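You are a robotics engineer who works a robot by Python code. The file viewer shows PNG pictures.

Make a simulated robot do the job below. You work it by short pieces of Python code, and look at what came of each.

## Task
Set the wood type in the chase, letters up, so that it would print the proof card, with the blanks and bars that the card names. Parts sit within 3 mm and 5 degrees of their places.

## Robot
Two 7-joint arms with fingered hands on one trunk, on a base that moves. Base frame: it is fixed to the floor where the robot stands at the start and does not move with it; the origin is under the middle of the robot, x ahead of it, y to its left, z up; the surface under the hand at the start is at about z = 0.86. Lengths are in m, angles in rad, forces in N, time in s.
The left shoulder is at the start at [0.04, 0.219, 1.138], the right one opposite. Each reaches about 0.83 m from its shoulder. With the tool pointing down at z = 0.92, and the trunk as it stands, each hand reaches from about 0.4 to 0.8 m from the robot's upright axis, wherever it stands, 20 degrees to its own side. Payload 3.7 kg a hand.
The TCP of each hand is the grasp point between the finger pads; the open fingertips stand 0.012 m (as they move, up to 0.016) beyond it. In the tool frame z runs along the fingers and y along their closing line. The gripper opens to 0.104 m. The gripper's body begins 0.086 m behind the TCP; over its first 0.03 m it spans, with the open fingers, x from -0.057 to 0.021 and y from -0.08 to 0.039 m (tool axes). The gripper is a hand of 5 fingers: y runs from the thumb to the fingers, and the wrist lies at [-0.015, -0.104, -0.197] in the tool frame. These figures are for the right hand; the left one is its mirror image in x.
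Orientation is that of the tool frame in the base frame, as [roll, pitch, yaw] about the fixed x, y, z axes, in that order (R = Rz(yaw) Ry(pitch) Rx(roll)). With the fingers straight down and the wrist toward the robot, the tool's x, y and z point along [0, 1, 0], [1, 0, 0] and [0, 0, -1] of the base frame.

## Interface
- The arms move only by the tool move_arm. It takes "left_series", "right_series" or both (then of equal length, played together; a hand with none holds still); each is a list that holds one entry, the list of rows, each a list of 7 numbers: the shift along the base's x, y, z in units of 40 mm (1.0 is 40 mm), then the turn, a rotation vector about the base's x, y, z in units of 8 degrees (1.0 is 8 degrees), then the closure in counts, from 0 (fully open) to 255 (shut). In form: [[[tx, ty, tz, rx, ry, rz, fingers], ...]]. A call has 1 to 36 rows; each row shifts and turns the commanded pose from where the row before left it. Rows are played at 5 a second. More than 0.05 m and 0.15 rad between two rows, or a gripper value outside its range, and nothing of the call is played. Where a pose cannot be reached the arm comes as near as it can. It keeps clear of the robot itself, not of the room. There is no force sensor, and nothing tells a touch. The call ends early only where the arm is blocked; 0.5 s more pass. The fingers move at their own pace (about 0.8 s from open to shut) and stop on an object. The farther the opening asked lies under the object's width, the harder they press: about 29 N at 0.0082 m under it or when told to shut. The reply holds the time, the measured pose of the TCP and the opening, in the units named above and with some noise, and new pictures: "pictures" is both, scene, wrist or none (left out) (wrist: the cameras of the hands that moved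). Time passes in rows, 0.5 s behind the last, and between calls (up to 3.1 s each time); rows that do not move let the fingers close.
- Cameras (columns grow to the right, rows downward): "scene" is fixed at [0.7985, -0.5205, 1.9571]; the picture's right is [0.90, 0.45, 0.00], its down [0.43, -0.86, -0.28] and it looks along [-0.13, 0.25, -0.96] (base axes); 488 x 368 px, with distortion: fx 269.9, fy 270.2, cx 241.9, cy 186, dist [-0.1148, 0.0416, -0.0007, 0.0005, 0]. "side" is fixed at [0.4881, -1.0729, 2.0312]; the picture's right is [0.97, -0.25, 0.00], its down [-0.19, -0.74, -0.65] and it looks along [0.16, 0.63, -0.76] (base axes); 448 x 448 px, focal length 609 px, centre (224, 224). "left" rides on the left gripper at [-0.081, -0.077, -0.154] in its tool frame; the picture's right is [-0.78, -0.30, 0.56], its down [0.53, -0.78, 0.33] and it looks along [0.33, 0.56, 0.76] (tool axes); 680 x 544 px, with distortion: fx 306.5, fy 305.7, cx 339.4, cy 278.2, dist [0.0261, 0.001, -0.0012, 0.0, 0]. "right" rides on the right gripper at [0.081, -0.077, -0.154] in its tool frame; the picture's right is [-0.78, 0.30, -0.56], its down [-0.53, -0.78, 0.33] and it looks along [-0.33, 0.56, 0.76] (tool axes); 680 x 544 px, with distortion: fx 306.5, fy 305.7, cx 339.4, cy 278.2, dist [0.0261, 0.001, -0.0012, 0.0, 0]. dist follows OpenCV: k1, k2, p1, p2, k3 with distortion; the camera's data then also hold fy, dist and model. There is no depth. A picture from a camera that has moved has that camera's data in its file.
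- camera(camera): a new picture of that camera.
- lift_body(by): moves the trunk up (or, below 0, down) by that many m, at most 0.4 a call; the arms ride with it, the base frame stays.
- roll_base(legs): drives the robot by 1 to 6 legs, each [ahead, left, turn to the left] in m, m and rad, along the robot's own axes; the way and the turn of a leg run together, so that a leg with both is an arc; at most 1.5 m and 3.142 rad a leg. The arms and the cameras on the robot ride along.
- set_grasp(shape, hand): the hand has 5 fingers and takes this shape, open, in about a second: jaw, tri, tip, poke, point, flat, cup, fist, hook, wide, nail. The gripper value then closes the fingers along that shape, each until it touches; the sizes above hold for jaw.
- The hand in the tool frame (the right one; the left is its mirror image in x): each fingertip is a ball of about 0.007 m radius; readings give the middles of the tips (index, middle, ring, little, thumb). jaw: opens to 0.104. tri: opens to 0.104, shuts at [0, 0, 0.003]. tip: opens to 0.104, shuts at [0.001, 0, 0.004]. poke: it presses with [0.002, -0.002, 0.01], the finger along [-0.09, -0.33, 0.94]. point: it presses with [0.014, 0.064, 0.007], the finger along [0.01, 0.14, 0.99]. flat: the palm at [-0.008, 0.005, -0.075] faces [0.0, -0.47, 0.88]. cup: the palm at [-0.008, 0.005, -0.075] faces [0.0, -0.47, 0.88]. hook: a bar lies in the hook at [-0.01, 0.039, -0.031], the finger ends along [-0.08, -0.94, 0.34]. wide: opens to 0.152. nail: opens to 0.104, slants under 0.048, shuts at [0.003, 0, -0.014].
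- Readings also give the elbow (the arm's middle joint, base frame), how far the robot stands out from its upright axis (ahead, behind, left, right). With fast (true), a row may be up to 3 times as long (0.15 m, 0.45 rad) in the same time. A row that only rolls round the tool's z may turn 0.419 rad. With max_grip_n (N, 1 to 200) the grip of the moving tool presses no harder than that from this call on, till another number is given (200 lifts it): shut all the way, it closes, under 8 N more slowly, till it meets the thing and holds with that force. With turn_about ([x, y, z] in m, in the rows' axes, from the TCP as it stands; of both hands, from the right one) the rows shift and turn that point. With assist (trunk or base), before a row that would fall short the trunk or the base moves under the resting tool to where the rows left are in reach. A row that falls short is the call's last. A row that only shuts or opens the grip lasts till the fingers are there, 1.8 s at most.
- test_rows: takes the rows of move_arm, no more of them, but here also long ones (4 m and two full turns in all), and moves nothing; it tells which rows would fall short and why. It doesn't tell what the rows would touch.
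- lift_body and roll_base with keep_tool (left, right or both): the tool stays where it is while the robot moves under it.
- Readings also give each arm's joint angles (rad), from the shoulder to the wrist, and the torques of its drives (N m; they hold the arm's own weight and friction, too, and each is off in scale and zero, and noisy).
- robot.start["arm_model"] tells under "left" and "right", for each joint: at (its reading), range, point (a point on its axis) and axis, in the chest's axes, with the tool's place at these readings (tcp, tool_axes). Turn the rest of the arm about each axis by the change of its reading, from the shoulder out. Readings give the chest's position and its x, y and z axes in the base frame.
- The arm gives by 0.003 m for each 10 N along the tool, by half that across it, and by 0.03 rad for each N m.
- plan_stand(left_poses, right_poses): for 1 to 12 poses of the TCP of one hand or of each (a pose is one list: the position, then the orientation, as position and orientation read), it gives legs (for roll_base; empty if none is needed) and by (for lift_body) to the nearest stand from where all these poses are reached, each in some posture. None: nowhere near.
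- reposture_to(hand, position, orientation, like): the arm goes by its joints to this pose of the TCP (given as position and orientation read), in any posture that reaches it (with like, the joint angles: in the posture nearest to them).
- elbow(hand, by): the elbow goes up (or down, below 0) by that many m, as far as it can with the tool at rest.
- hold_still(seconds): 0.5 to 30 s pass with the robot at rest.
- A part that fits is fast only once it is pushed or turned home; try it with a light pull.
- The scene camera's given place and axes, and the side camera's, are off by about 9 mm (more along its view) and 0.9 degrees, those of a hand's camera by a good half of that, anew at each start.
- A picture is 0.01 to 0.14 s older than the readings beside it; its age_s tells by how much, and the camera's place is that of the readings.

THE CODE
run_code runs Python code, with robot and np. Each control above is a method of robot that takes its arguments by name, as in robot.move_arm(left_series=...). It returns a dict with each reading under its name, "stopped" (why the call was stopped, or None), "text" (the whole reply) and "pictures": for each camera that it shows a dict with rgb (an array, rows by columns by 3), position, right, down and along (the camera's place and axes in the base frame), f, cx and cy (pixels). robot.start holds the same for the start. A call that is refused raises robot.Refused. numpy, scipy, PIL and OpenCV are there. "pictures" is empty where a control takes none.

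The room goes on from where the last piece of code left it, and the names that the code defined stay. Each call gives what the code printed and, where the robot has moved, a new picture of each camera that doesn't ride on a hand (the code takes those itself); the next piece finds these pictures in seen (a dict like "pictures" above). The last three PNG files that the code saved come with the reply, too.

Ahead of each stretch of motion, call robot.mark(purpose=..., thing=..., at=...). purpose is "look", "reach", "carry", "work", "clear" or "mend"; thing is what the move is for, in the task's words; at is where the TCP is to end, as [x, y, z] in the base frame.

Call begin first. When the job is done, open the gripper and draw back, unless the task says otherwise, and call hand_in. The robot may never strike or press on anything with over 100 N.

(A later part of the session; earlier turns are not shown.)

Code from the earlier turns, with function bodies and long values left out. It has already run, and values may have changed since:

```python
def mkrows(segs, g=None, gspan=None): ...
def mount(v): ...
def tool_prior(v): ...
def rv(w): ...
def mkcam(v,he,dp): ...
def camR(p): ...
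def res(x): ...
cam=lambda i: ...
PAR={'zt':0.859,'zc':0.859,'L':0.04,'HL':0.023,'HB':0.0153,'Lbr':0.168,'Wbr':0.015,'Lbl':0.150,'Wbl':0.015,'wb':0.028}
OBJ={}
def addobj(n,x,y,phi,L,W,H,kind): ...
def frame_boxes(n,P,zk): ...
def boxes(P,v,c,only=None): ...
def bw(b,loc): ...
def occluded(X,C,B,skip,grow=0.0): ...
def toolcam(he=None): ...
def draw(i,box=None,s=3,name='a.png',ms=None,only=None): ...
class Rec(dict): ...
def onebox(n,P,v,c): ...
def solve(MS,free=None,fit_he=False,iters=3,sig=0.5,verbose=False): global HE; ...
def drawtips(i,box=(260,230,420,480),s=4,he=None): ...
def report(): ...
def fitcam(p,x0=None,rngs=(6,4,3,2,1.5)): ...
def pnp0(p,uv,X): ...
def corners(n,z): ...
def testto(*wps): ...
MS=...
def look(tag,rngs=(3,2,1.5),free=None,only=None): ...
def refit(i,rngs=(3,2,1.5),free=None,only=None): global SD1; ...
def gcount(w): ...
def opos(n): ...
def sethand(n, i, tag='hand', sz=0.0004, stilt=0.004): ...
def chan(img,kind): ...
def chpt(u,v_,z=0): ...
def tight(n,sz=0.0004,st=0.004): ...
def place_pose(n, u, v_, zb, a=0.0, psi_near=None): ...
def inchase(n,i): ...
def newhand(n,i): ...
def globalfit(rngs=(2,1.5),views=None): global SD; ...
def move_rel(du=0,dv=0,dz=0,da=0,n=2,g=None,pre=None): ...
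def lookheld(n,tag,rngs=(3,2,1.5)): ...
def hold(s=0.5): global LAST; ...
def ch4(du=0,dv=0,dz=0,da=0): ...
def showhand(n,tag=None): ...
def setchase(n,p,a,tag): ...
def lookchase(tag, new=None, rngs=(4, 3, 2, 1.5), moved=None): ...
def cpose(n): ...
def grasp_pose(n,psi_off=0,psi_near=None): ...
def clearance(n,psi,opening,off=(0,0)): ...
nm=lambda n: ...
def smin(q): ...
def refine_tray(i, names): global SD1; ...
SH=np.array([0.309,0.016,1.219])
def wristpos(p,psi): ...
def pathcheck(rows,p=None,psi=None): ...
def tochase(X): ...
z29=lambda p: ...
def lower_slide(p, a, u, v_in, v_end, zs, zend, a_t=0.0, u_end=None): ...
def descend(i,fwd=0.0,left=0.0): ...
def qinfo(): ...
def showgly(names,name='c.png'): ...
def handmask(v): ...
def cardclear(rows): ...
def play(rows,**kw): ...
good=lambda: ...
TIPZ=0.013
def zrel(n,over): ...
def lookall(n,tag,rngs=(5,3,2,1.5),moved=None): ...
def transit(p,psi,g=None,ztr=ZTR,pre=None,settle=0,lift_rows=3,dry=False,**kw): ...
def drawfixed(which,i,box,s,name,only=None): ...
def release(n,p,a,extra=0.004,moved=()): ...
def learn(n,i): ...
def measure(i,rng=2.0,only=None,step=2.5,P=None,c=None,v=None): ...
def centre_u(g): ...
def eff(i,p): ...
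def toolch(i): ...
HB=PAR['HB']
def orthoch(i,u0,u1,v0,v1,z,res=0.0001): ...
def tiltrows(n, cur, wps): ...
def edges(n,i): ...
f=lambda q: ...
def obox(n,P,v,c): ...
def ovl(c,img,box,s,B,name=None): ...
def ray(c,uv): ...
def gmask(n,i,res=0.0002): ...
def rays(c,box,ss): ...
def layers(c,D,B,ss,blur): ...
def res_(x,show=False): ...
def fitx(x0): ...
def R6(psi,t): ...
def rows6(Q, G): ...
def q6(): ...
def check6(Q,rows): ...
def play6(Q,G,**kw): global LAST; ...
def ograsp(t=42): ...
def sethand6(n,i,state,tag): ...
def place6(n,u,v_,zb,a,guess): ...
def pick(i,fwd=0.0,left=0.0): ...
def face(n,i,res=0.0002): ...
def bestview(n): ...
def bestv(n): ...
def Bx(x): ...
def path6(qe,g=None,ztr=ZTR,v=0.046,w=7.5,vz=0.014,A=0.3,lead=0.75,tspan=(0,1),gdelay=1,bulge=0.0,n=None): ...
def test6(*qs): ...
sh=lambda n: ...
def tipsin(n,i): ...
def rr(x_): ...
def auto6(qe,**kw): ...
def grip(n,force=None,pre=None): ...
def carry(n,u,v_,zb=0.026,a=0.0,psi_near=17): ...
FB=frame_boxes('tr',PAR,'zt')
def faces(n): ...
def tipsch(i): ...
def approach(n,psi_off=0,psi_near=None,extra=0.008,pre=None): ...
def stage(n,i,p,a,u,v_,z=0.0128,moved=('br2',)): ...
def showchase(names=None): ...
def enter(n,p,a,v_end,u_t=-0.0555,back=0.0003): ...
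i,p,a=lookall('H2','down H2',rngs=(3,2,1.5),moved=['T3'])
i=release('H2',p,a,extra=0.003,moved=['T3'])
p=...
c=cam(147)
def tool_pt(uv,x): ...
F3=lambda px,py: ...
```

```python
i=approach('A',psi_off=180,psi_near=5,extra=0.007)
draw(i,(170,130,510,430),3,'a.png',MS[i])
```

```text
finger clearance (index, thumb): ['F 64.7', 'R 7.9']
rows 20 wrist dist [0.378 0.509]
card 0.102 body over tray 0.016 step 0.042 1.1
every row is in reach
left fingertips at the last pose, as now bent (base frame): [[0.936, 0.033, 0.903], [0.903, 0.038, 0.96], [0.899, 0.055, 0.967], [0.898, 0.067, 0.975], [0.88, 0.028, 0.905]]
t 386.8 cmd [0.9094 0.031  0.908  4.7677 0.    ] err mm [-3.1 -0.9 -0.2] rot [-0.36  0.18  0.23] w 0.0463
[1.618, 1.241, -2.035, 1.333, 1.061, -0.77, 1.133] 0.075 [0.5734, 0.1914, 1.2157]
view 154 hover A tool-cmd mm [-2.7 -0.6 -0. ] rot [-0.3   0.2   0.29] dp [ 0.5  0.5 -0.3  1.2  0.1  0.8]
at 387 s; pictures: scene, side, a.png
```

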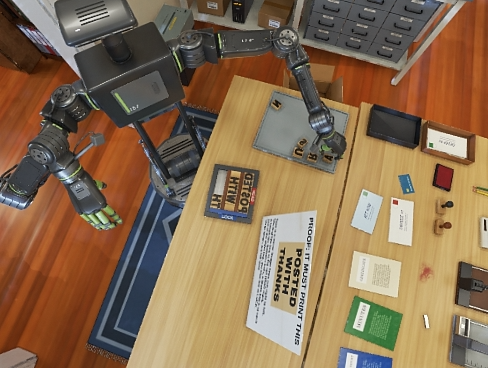

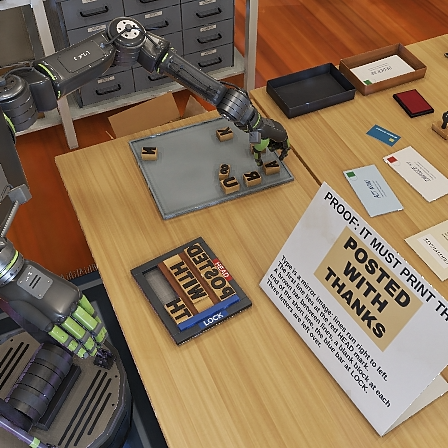

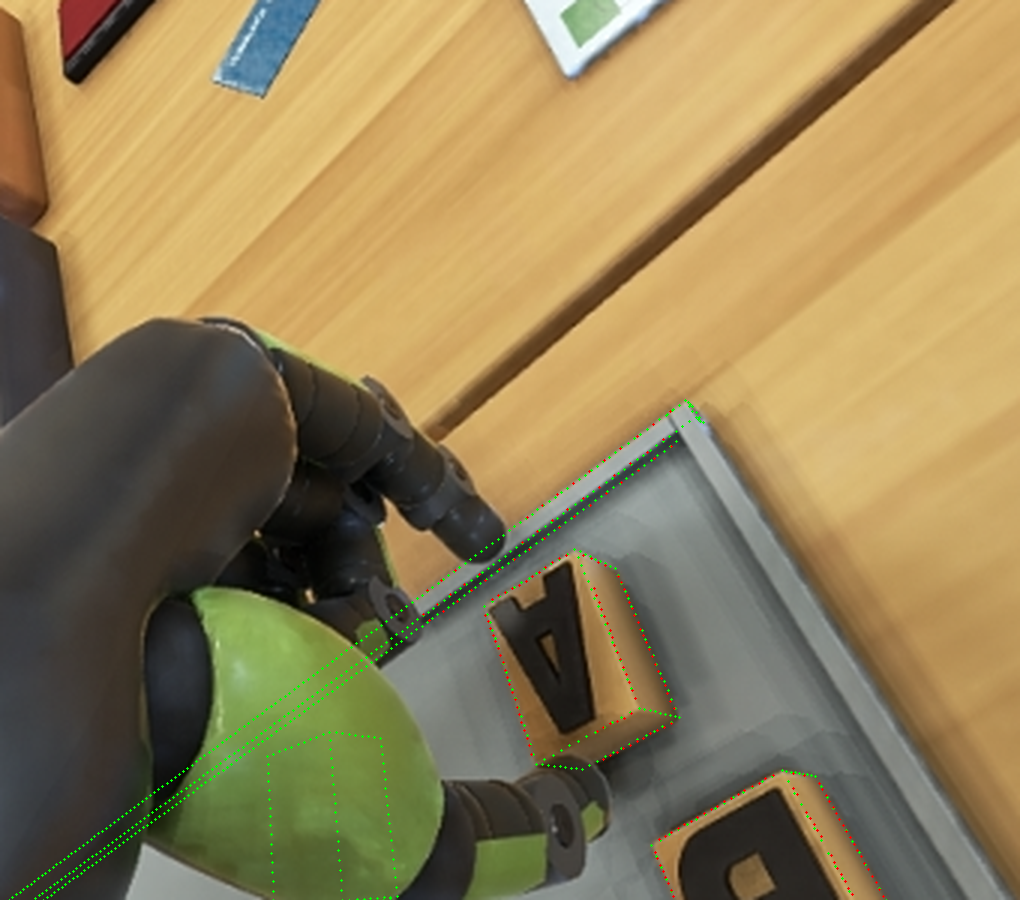

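```python
i=pick(i,fwd=0.0006)
draw(i,(230,200,450,460),4,'b.png',MS[i])
i,p,a=carry('A',-0.0570,0.0010,zb=0.025,psi_near=-162)
print(eff(i,p)*1000, zrel('A',HB))
draw(i,(200,150,540,480),3,'a.png',MS[i])
```

```text
view 154 hover A tool-cmd mm [-2.7 -0.6 -0.1] rot [-0.3   0.2   0.29] dp [ 0.5  0.6 -0.3  1.3  0.   0.9]
t 387.9 cmd [0.9113 0.0316 0.8865] 4.5 err mm [-1.6 -1.3  0.6] rot [-0.31  0.24  0.13] w 0.0463
view 155 at A tool-cmd mm [-0.9 -0.5  0.4] rot [-0.36  0.25  0.13] dp [ 0.8  0.4 -0.1  0.  -0.2 -0.3]
off target mm (fwd,left,up) [ 0.6 -0.2  0.4]
t 389.2 cmd [0.9113 0.0316 0.8865] 4.5 err mm [-1.7 -1.3  0.6] rot [-0.31  0.24  0.13] w 0.0372
[-0.0006, 0.024, 0.0042] [0.0, -0.0265, 0.0031]
view 156 grip A tool-cmd mm [-1.  -0.6  0.4] rot [-0.34  0.24  0.14] dp [ 0.8  0.4 -0.1  0.1 -0.1 -0.2]
A@hand156 xyz mm -1.7 0.2 -0.4 a,rx,ry deg 179.86 0.32 -0.27
view 156 grip A tool-cmd mm [-1.  -0.6  0.4] rot [-0.34  0.24  0.14] dp [ 0.8  0.4 -0.1  0.1 -0.1 -0.2]
A@hand156 xyz mm -0.7 0.6 -0.4 a,rx,ry deg 180.03 0.31 -0.27
tip centres under the top, mm 2.7
rows 36 wrist dist [0.435 0.516]
card 0.112 body over tray 0.01 step 0.023 7.7
every row is in reach
left fingertips at the last pose, as now bent (base frame): [[0.535, -0.314, 0.905], [0.563, -0.314, 0.962], [0.572, -0.329, 0.97], [0.576, -0.339, 0.976], [0.583, -0.299, 0.906]]
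t 397.5 cmd [   0.5593   -0.3069    0.9098 -162.265     0.    ] err mm [ 0.4  1.  -1.2] rot [ 0.28 -0.13  0.24] w 0.0361
[1.473, 0.585, -1.803, 1.473, 2.19, -1.187, -1.548] 0.107 [0.6237, -0.0074, 1.1873]
view 157 hover A tool-cmd mm [-1.2  0.9  0.1] rot [ 0.18 -0.18  0.33] dp [-0.5  0.3  0.9 -1.5 -1.2  1.6]
A@hand157 xyz mm -0.9 0.7 -0.4 a,rx,ry deg 179.77 0.28 -0.27
A in chase u,v,z mm [-57.6   2.2  25.1] yaw 0.09 tilt u,v [0.  0.2]
[-57.27926958   2.00653632  25.21274085] 0.007959490731052168
at 398 s; pictures: scene, side, b.png, a.png
```

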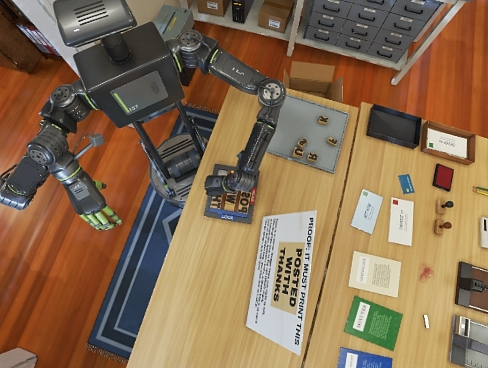

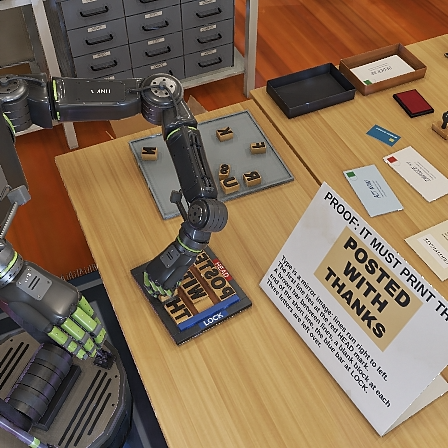

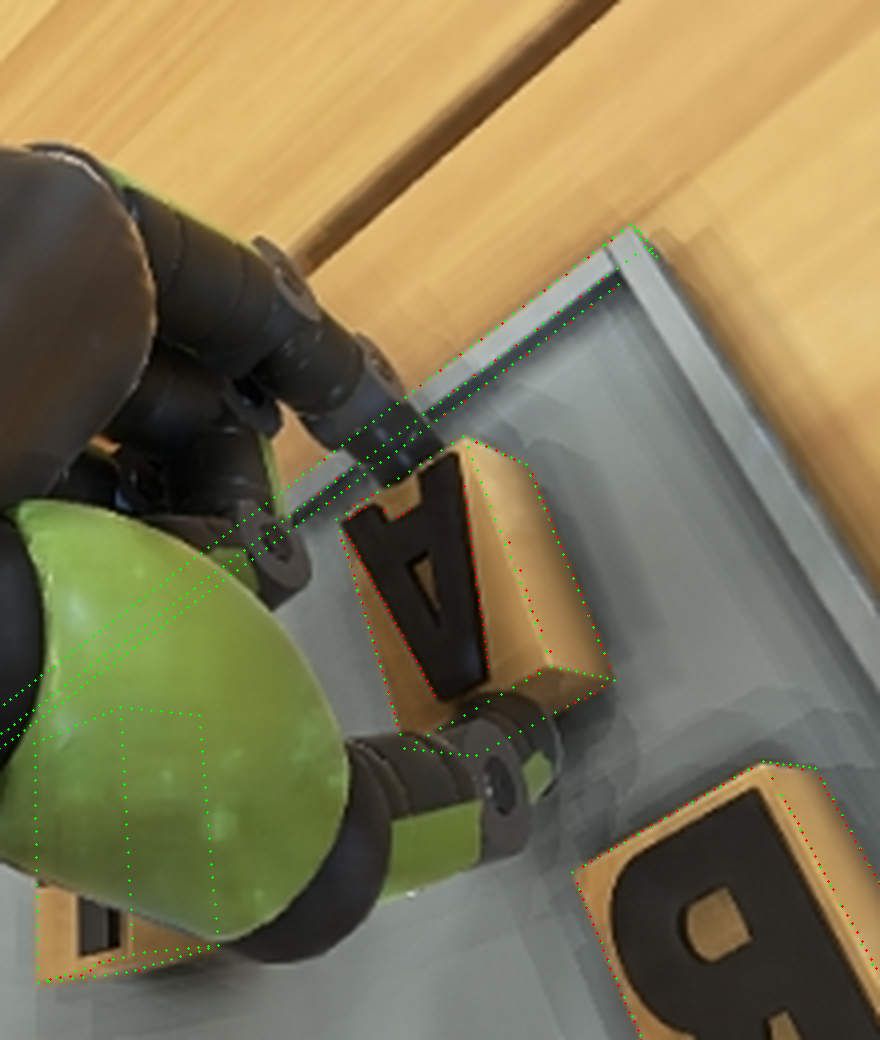

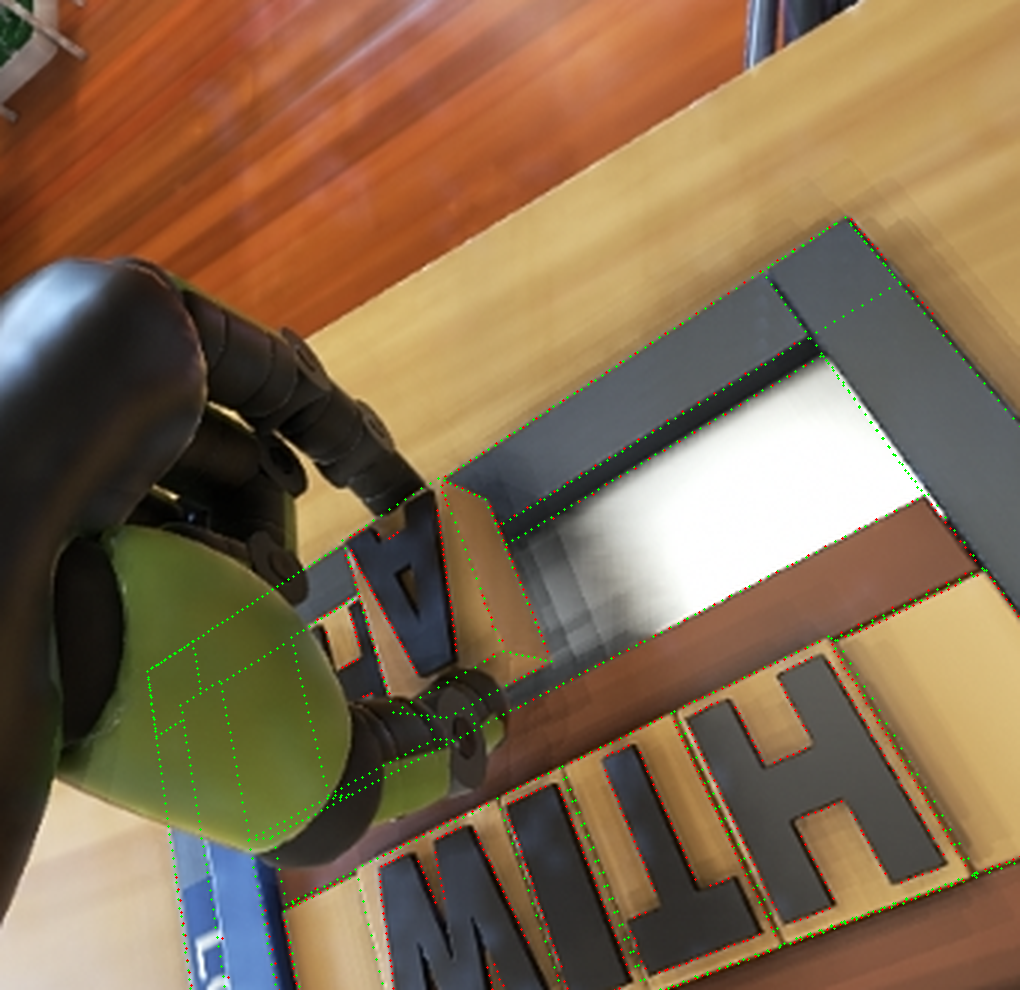

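```python
i,p,a=stage('A',i,p,a,-0.0572,-0.0010,moved=('br2','H1','T2','I','W','b2','br1','H2'))
draw(i,(260,250,480,440),5,'a.png',MS[i])
```

```text
t 398.5 cmd [ 0.5603 -0.3097  0.8974] -162.3 err mm [-1.3 -0.4 -0.7] rot [ 0.28 -0.13  0.31] w 0.0361
view 158 mouth A tool-cmd mm [-2.  -0.6 -1. ] rot [ 0.21 -0.08  0.5 ] dp [ 0.4 -0.2 -0.3 -1.   0.2  1.7]
A@hand158 xyz mm -0.8 0.7 -0.4 a,rx,ry deg 179.93 0.30 -0.27
  b2   u -0.1 v 79.8 a 0.2  sd 0.08 0.09 0.3
  H1   u 0.2 v 49.7 a 0.3  sd 0.07 0.08 0.2
  W    u 0.5 v -28.6 a 0.4  sd 0.09 0.12 0.3
  br1  u 28.3 v 8.2 a 0.7  sd 5.00 0.15 1.6
  br2  u -27.7 v 8.3 a 0.2  sd 0.19 0.17 0.2
  I    u 0.4 v -0.6 a 0.3  sd 0.10 0.11 0.5
  T2   u 0.3 v 20.2 a 0.6  sd 0.08 0.13 0.4
  H2   u -56.4 v -35.6 a 0.3  sd 0.39 0.37 1.8
A in chase u,v,z mm [-58.8  -2.   11.6] yaw 0.36 tilt u,v [0.1 0.1]
right [array([-38.8, -15.7,  11.6]), array([-78.7, -15.9,  11.7])]
left [array([-39. ,  12. ,  11.5]), array([-78.8,  11.8,  11.6])]
at 399 s; pictures: scene, side, a.png
```

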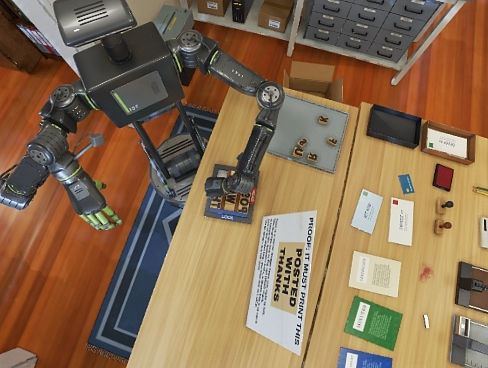

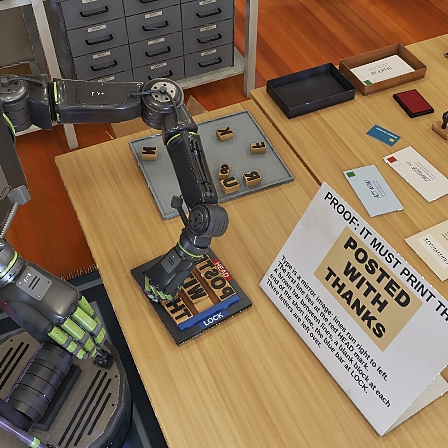

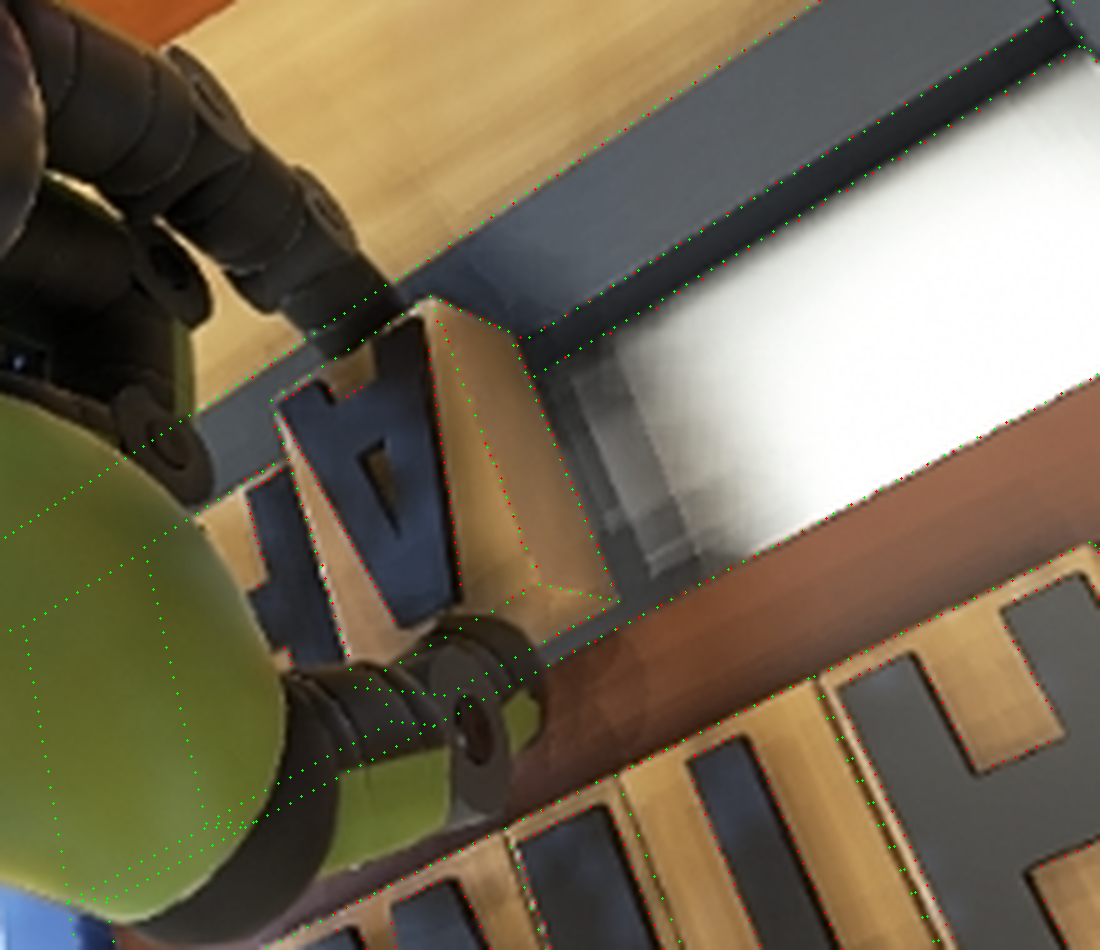

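```python
def enter(n,p,a,v_end,u_t=-0.0555,back=0.0003):
    zr=zrel(n,HB)+0.0005; dz0=0.0125-p[2]; ns=max(2,int(np.ceil(abs(v_end-p[1])/0.003)))
    segs=[(ch4(dz=dz0),0,1),(ch4(du=u_t-p[0],da=-0.5*a),0,2),(ch4(dz=zr-p[2]-dz0),2,2),(ch4(du=-back,dv=v_end-p[1]),3,ns)]
    play(mkrows(segs))
setchase('br1',(0.0283,0.0080),0.2,'c158')
enter('A',p,a,-0.0060,u_t=-0.0556)
i,p,a=lookall('A','down A',rngs=(3,2,1.5),moved=['H2']); edges('A',i); print(toolch(i)[2]-TIPZ)
draw(i,(260,250,460,410),5,'a.png',MS[i])
```

```text
t 399.8 cmd [ 0.5643 -0.3127  0.8943] -162.5 err mm [-2.2 -1.1 -0.8] rot [ 0.43 -0.02 -0.08] w 0.0363
view 159 down A tool-cmd mm [-2.3 -0.8 -0.9] rot [ 0.37 -0.05  0.11] dp [ 0.5  0.4 -0.4 -1.3 -0.   2.9]
A@hand159 xyz mm -0.8 0.4 -0.4 a,rx,ry deg 180.27 0.26 -0.26
  H2   u -56.3 v -35.7 a 0.2  sd 0.26 0.25 1.2
A in chase u,v,z mm [-56.2  -5.7   8.5] yaw 0.13 tilt u,v [ 0.1 -0.1]
right [array([-36.3, -19.5,   8.5]), array([-76.1, -19.6,   8.6])]
left [array([-36.4,   8.2,   8.5]), array([-76.2,   8.1,   8.6])]
0.01578973589484324
at 400 s; pictures: scene, side, a.png
```

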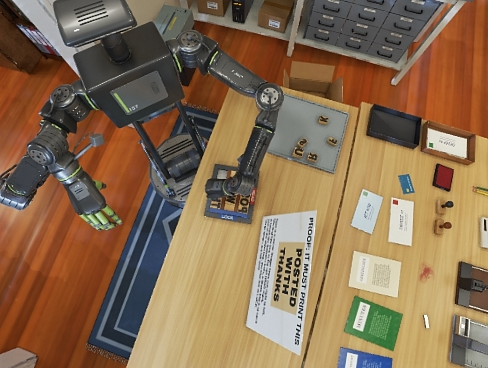

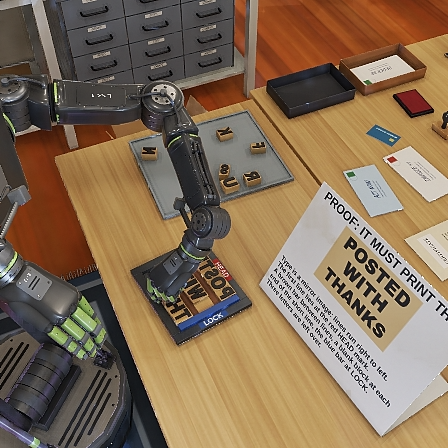

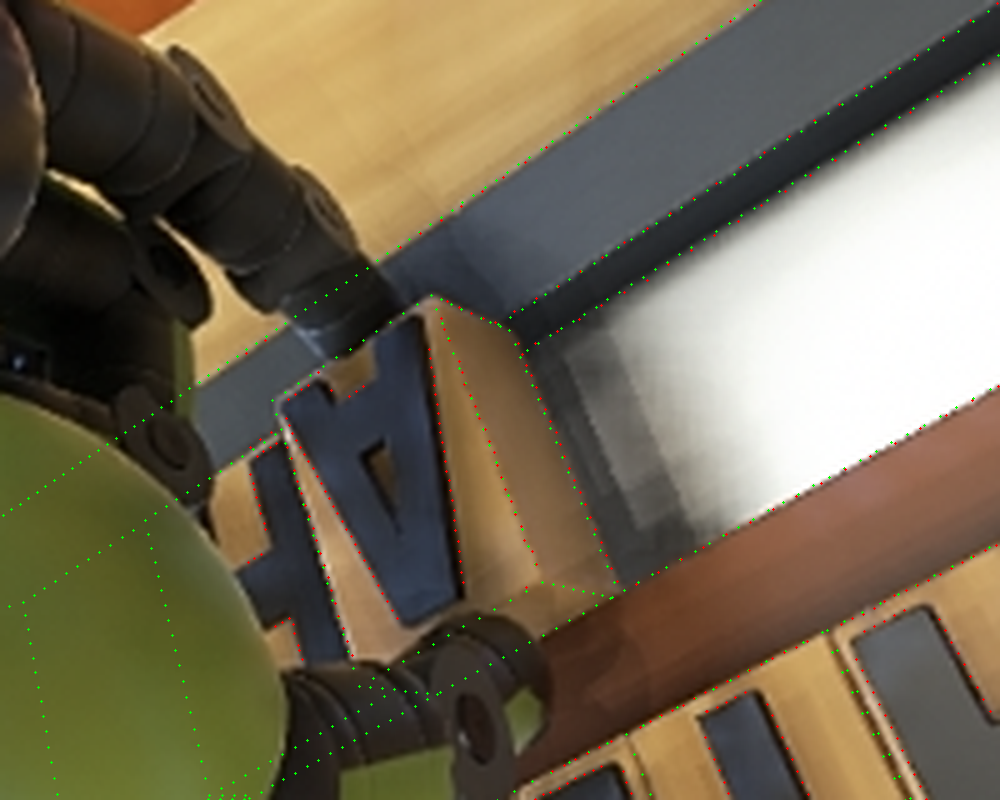

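```python
play(mkrows([(ch4(dz=-0.0012,du=0.0002),0,1)]))
i=release('A',p,a,extra=0.003,moved=['H2'])
draw(i,(260,250,460,410),5,'a.png',MS[i])
for po,pn in((180,-195),(0,-15)):
    p_,psi=grasp_pose('N',po,pn); Q,G=auto6(np.r_[p_,psi,0],w=8.2,v=0.044,ztr=0.924); print(check6(Q,rows6(Q,G)))
```

```text
t 400.4 cmd [ 0.5645 -0.3126  0.8931] -162.5 err mm [-0.1 -0.2  0.5] rot [ 0.43 -0.02  0.03] w 0.0363
t 401.5 cmd [ 0.5645 -0.3126  0.8931] -162.5 err mm [ 0.  -0.3  0.1] rot [ 0.43 -0.02  0.03] w 0.0421
view 160 rel A tool-cmd mm [-1.8 -0.6 -0.1] rot [ 0.33 -0.03  0.14] dp [-0.6 -0.9 -0.2 -1.3 -0.2  3.5]
  H2   u -56.2 v -35.4 a 0.8  sd 0.24 0.15 0.8
  A    u -55.7 v -5.1 a 0.5  sd 0.15 0.10 0.5
rows 18 wrist dist [0.394 0.493]
card 0.141 body over tray 0.01 step 0.043 3.0
every row is in reach
left fingertips at the last pose, as now bent (base frame): [[0.571, 0.175, 0.882], [0.598, 0.159, 0.938], [0.597, 0.141, 0.945], [0.595, 0.13, 0.951], [0.626, 0.161, 0.883]]
True
rows 28 wrist dist [0.279 0.493]
card 0.141 body over tray 0.01 step 0.026 8.1
every row is in reach
left fingertips at the last pose, as now bent (base frame): [[0.625, 0.16, 0.882], [0.598, 0.176, 0.938], [0.598, 0.193, 0.945], [0.601, 0.205, 0.951], [0.57, 0.174, 0.883]]
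True
at 401 s; pictures: scene, side, a.png
```

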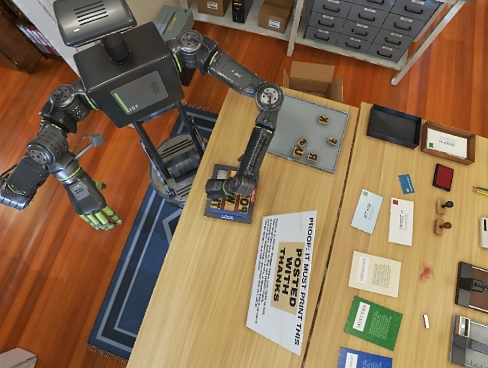

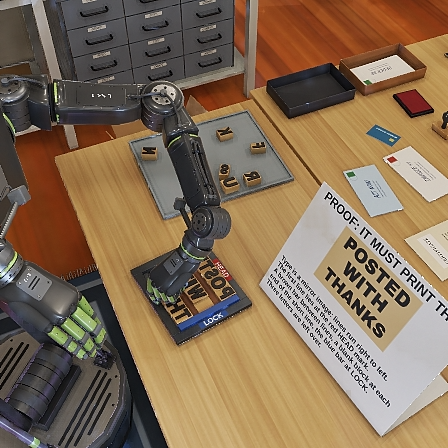

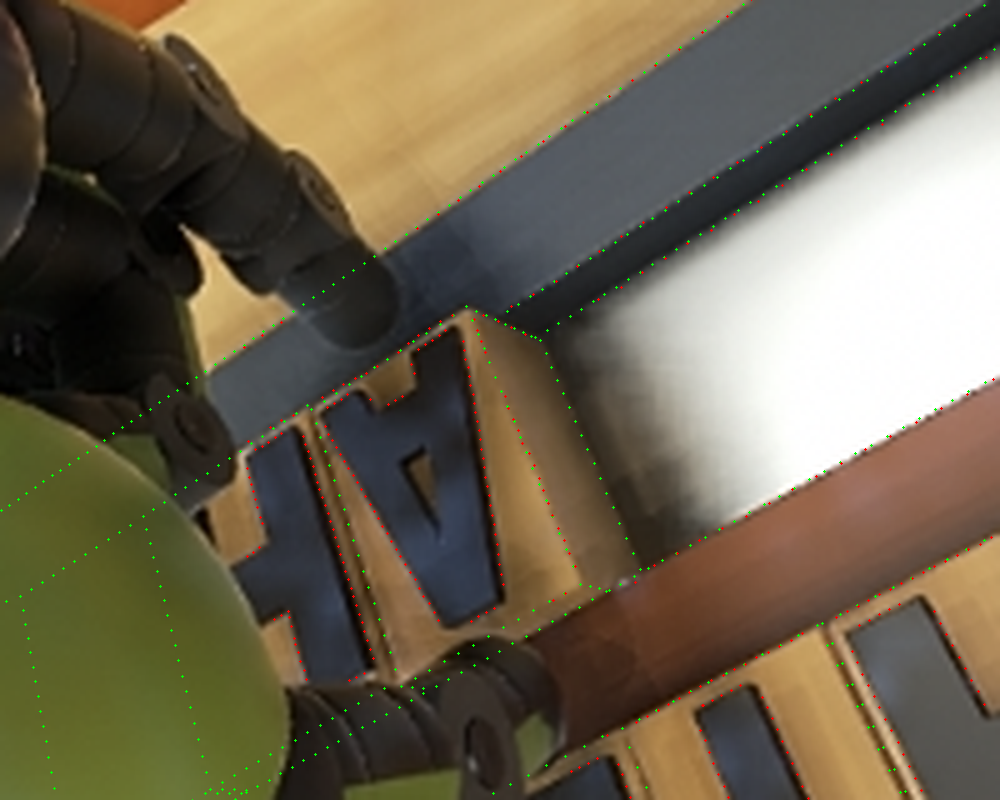

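```python
i=approach('N',psi_off=180,psi_near=-195)
draw(i,(170,130,510,430),3,'a.png',MS[i])
```

```text
finger clearance (index, thumb): ['K 223.9', 'S2 166.4']
rows 18 wrist dist [0.394 0.493]
card 0.141 body over tray 0.016 step 0.043 3.0
every row is in reach
left fingertips at the last pose, as now bent (base frame): [[0.571, 0.175, 0.903], [0.598, 0.159, 0.959], [0.597, 0.141, 0.966], [0.595, 0.13, 0.972], [0.626, 0.161, 0.905]]
t 406.3 cmd [   0.5988    0.1674    0.908  -195.6734    0.    ] err mm [-1.9 -0.7 -0.2] rot [-0.01 -0.03  0.36] w 0.0464
[1.538, 1.689, -1.923, 1.785, 1.758, -1.78, -2.716] 0.137 [0.4735, 0.2858, 1.2122]
view 161 hover N tool-cmd mm [-3.5 -0.5 -0. ] rot [-0.03 -0.05  0.35] dp [-0.5  0.1  0.4 -0.5  0.1 -0.7]
at 406 s; pictures: scene, side, a.png
```

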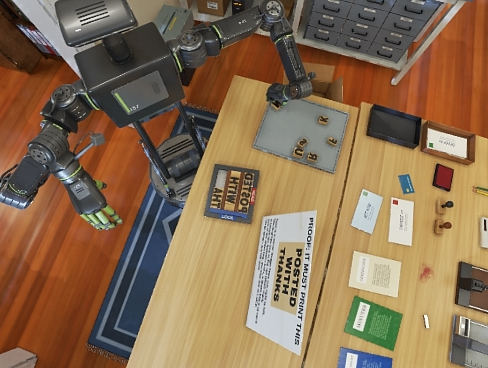

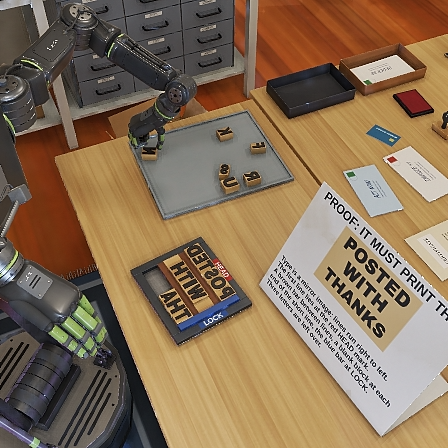

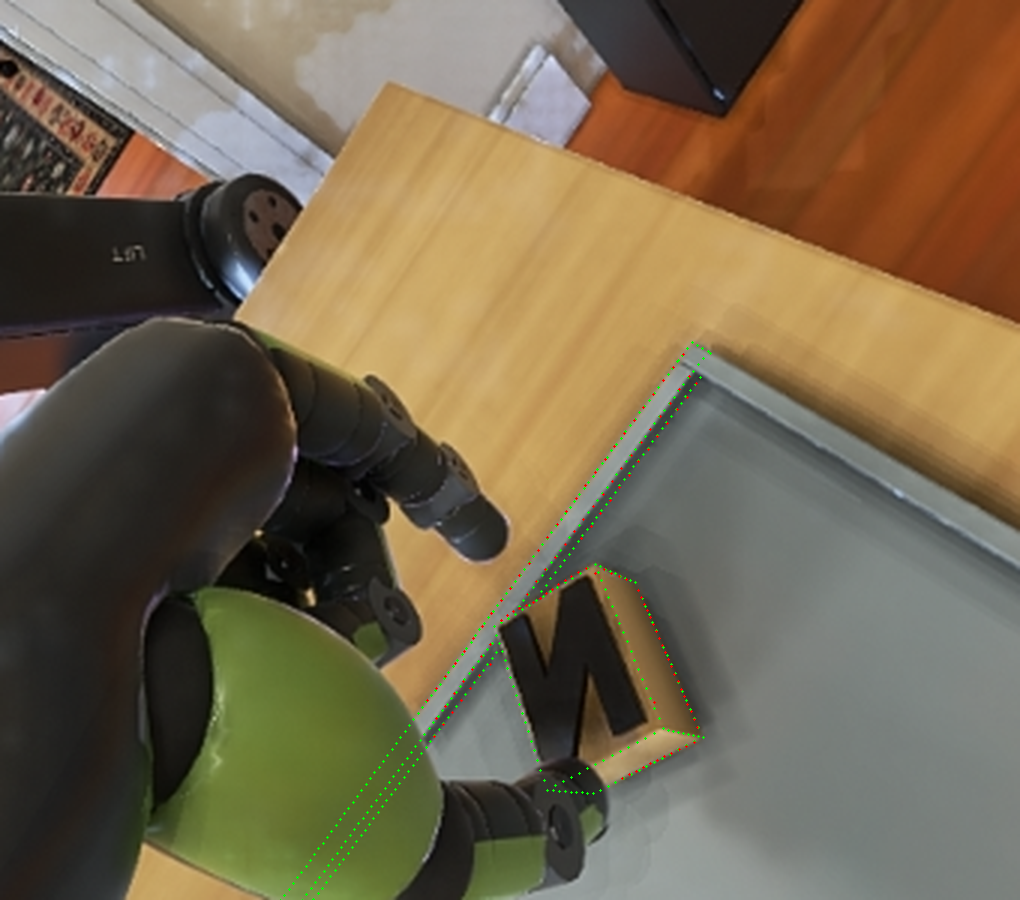

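```python
i=pick(i,fwd=-0.0010)
draw(i,(230,200,450,420),4,'b.png',MS[i])
i,p,a=carry('N',-0.0570,0.0300,zb=0.025,psi_near=-162)
print(eff(i,p)*1000, zrel('N',HB))
draw(i,(200,150,540,480),3,'a.png',MS[i])
```

```text
view 161 hover N tool-cmd mm [-3.5 -0.4 -0. ] rot [-0.03 -0.05  0.34] dp [-0.5  0.1  0.4 -0.5  0.1 -0.7]
t 407.5 cmd [0.6013 0.1674 0.8864] -195.8 err mm [-0.3 -1.2  0.4] rot [-0.16  0.08  0.09] w 0.0464
view 162 at N tool-cmd mm [-0.5 -1.1  0.5] rot [-0.08  0.04  0.03] dp [-0.   0.   0.1 -0.2  0.  -0.3]
off target mm (fwd,left,up) [-1.2  0.4  0.6]
t 408.8 cmd [0.6013 0.1674 0.8864] -195.8 err mm [-0.3 -1.4  0.5] rot [-0.16  0.08  0.09] w 0.035
[-0.0007, 0.0243, 0.0039] [0.0007, -0.0258, 0.0035]
view 163 grip N tool-cmd mm [-0.6 -1.3  0.6] rot [-0.08  0.03  0.02] dp [-0.1 -0.   0.  -0.2 -0.  -0.3]
N@hand163 xyz mm 1.5 -0.7 -0.6 a,rx,ry deg 179.98 -0.09 0.00
view 163 grip N tool-cmd mm [-0.6 -1.3  0.6] rot [-0.08  0.03  0.02] dp [-0.1 -0.   0.  -0.2 -0.  -0.3]
N@hand163 xyz mm -0.2 -0.7 -0.6 a,rx,ry deg 180.90 -0.09 -0.01
tip centres under the top, mm 2.9
rows 27 wrist dist [0.391 0.459]
card 0.163 body over tray 0.01 step 0.029 2.2
every row is in reach
left fingertips at the last pose, as now bent (base frame): [[0.528, -0.288, 0.905], [0.557, -0.288, 0.962], [0.565, -0.302, 0.97], [0.568, -0.312, 0.976], [0.575, -0.273, 0.906]]
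t 415.0 cmd [   0.5513   -0.2805    0.91   -162.5257    0.    ] err mm [ 0.  -1.4 -0.3] rot [ 0.26 -0.25 -0.13] w 0.0332
[1.463, 0.66, -1.801, 1.578, 2.152, -1.168, -1.529] 0.111 [0.6258, 0.0146, 1.1892]
view 164 hover N tool-cmd mm [-1.8 -1.6 -0.7] rot [ 0.15 -0.28  0.1 ] dp [ 0.  -0.4  0.2 -0.8  0.2  3.5]
N@hand164 xyz mm -0.8 -1.0 -0.6 a,rx,ry deg 181.67 -0.12 -0.02
N in chase u,v,z mm [-58.6  29.4  24.3] yaw 1.49 tilt u,v [-0.3 -0.2]
[-57.57693076  30.27146828  25.03328149] 0.007760289417792643
at 415 s; pictures: scene, side, b.png, a.png
```

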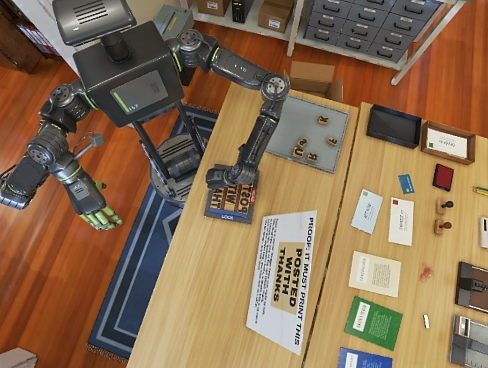

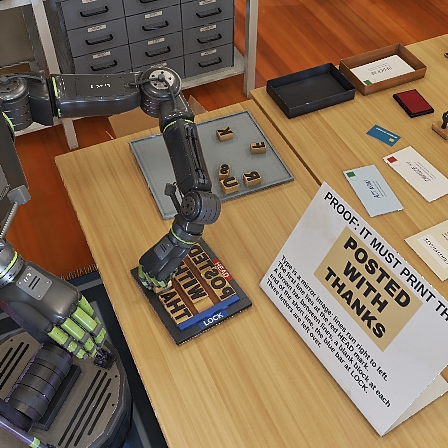

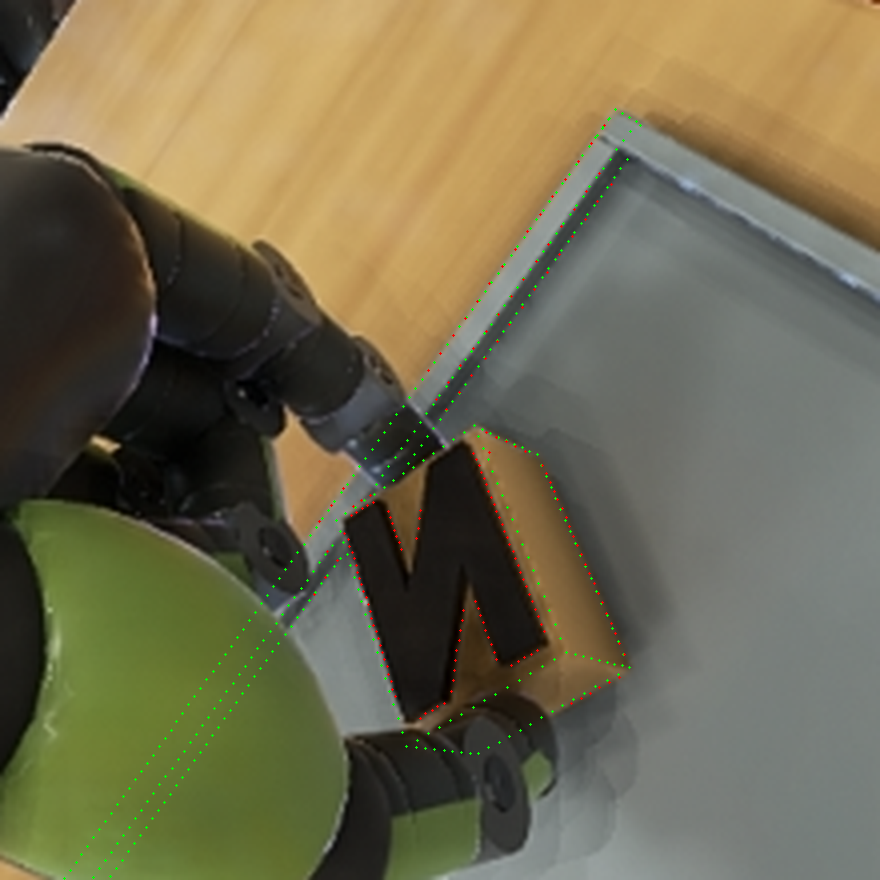

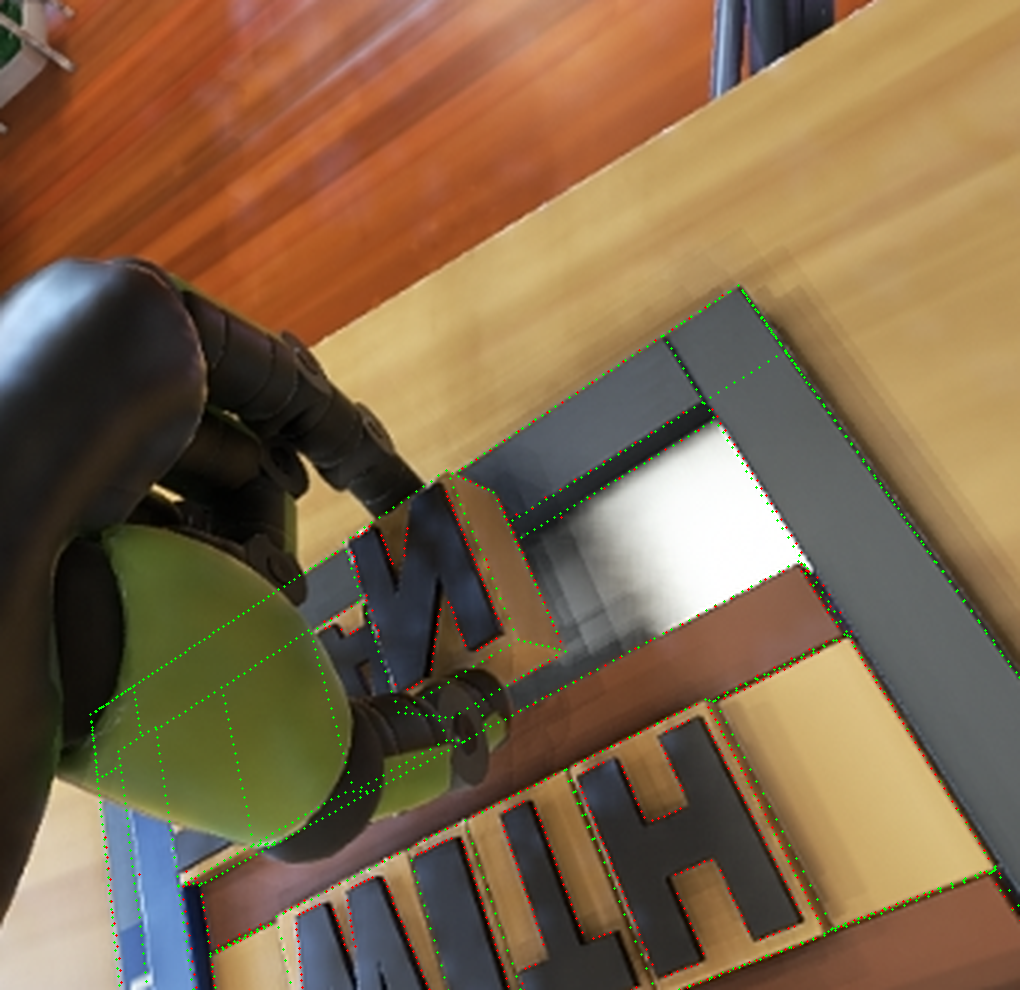

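```python
i,p,a=stage('N',i,p,a,-0.0564,0.0285,z=0.0134,moved=('A',))
assert 0.0113<p[2]<0.0150 and -0.0595<p[0]<-0.0555
enter('N',p,a,0.0230,u_t=-0.0556)
i,p,a=lookall('N','down N',rngs=(3,2,1.5),moved=['A']); edges('N',i); print(toolch(i)[2]-TIPZ)
draw(i,(260,250,460,410),5,'a.png',MS[i])
```

```text
t 416.1 cmd [ 0.5529 -0.2819  0.8984] -163.6 err mm [-1.1 -0.3  0.6] rot [ 0.07 -0.25  0.23] w 0.0332
view 165 mouth N tool-cmd mm [-1.4 -0.8 -0.5] rot [ 0.11 -0.21  0.33] dp [ 0.8 -0.3 -0.8 -0.6  0.2  2.6]
N@hand165 xyz mm -0.7 -1.0 -0.6 a,rx,ry deg 181.79 -0.11 -0.03
  A    u -55.9 v -5.1 a 1.3  sd 0.32 0.26 1.8
N in chase u,v,z mm [-56.8  28.2  12.8] yaw 0.81 tilt u,v [-0.2 -0.2]
right [array([-36.6,  13.3,  12.8]), array([-76.5,  12.8,  12.7])]
left [array([-37.1,  43.7,  12.9]), array([-76.9,  43.1,  12.7])]
t 417.3 cmd [ 0.5553 -0.2866  0.8938] -164.0 err mm [-0.4  0.6  0.6] rot [ 0.17 -0.17  0.06] w 0.0332
view 166 down N tool-cmd mm [-1.5  0.3  0.8] rot [ 0.19 -0.14  0.25] dp [-0.2 -0.1  0.1 -0.8  0.4  3. ]
N@hand166 xyz mm -0.5 -0.6 -0.6 a,rx,ry deg 181.51 -0.14 -0.04
  A    u -55.7 v -5.1 a 1.2  sd 0.33 0.41 1.8
N in chase u,v,z mm [-55.9  23.7   9.7] yaw 0.04 tilt u,v [-0.2 -0.3]
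right [array([-35.9,   8.6,   9.7]), array([-75.8,   8.5,   9.5])]
left [array([-35.9,  38.9,   9.8]), array([-75.8,  38.9,   9.7])]
0.01708658549551635
at 417 s; pictures: scene, side, a.png
```

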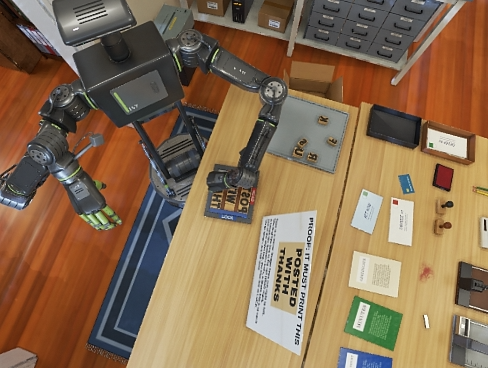

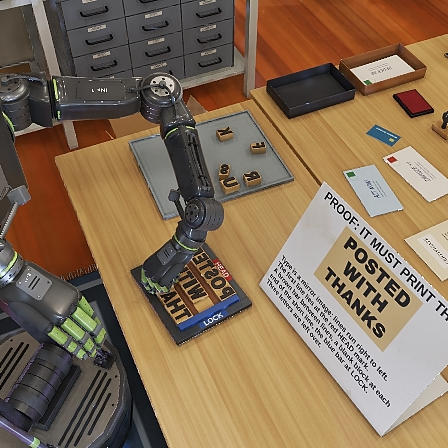

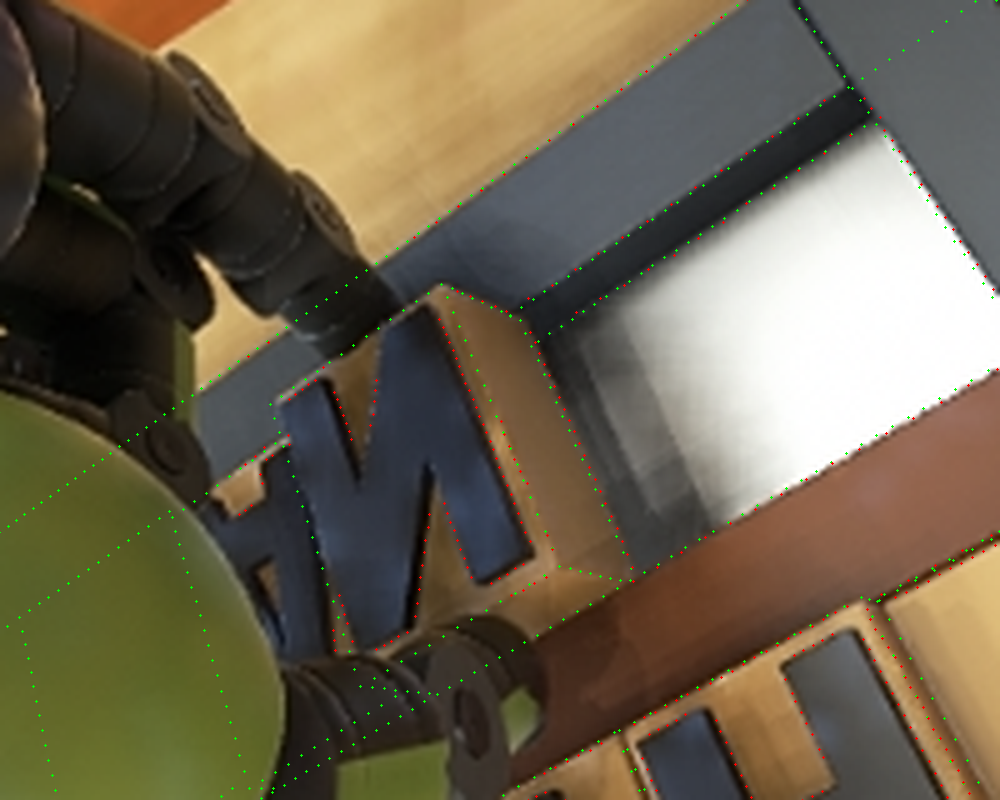

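```python
play(mkrows([(ch4(dz=-0.0024,dv=-0.0005),0,2)]))
i,p,a=lookall('N','down N',rngs=(3,2,1.5),moved=['A']); print(toolch(i)[2]-TIPZ)
assert p[2]<0.009
i=release('N',p,a,extra=0.003,moved=['A'])
draw(i,(260,250,460,410),5,'a.png',MS[i])
```

```text
t 418.0 cmd [ 0.5555 -0.2871  0.8914] -164.0 err mm [0.1 0.2 1.8] rot [ 0.2  -0.28  0.06] w 0.0329
view 167 down N tool-cmd mm [-1.6  0.5  0.5] rot [ 0.14 -0.15  0.2 ] dp [-0.5  0.4 -0.7 -1.4  0.6  2.1]
N@hand167 xyz mm -0.3 -0.3 -0.6 a,rx,ry deg 180.88 -0.13 -0.03
  A    u -55.7 v -5.3 a 0.4  sd 0.43 0.30 1.7
N in chase u,v,z mm [-56.2  23.1   6.9] yaw -0.64 tilt u,v [-0.2 -0.2]
0.014321855017199082
t 419.3 cmd [ 0.5555 -0.2871  0.8914] -164.0 err mm [0.3 0.2 1.4] rot [ 0.2  -0.28  0.06] w 0.0424
view 168 rel N tool-cmd mm [-1.6  0.5  0.4] rot [ 0.16 -0.16  0.26] dp [-0.6  0.5 -0.4 -1.1  0.5  3.5]
  A    u -55.8 v -5.3 a 0.4  sd 0.32 0.19 0.9
  N    u -56.2 v 24.3 a 0.6  sd 0.13 0.11 0.4
at 419 s; pictures: scene, side, a.png
```

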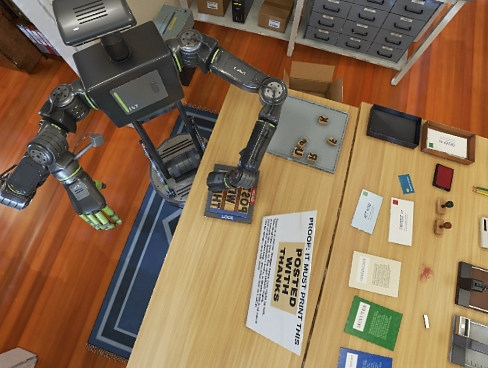

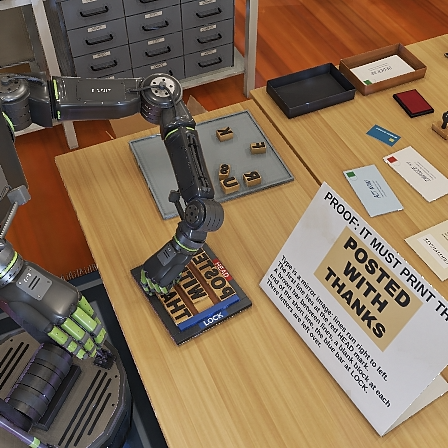

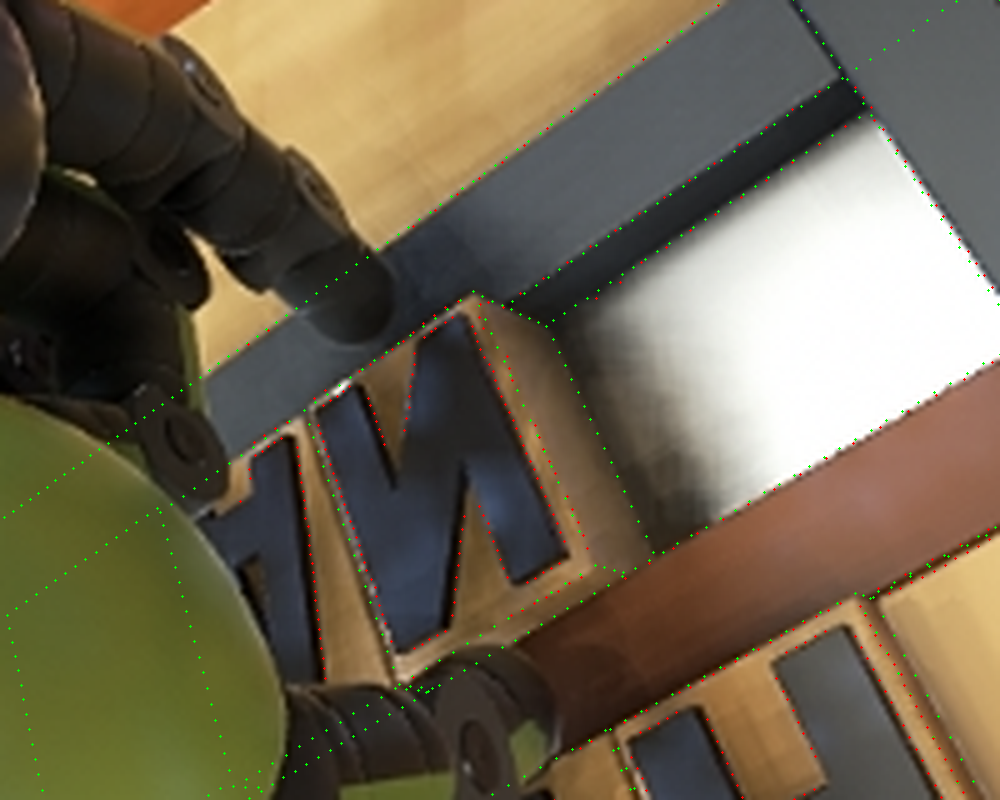

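```python
i=approach('K',psi_near=10)
draw(i,(170,130,510,430),3,'a.png',MS[i])
```

```text
finger clearance (index, thumb): ['F 70.5', 'F 100.7']
rows 34 wrist dist [0.386 0.473]
card 0.149 body over tray 0.015 step 0.025 8.0
every row is in reach
left fingertips at the last pose, as now bent (base frame): [[0.848, 0.2, 0.903], [0.815, 0.203, 0.963], [0.81, 0.218, 0.97], [0.807, 0.229, 0.976], [0.791, 0.189, 0.905]]
t 426.6 cmd [ 0.821   0.1944  0.908  10.0181  0.    ] err mm [ 0.3  1.2 -1.9] rot [-0.3   0.39  0.25] w 0.0467
[1.461, 1.716, -1.881, 1.573, 1.007, -0.696, 1.0] 0.072 [0.4643, 0.292, 1.2213]
view 169 hover K tool-cmd mm [ 0.8  1.3 -1.1] rot [-0.32  0.39  0.15] dp [ 0.4 -0.6  0.6 -0.1  0.1 -0.4]
at 427 s; pictures: scene, side, a.png
```

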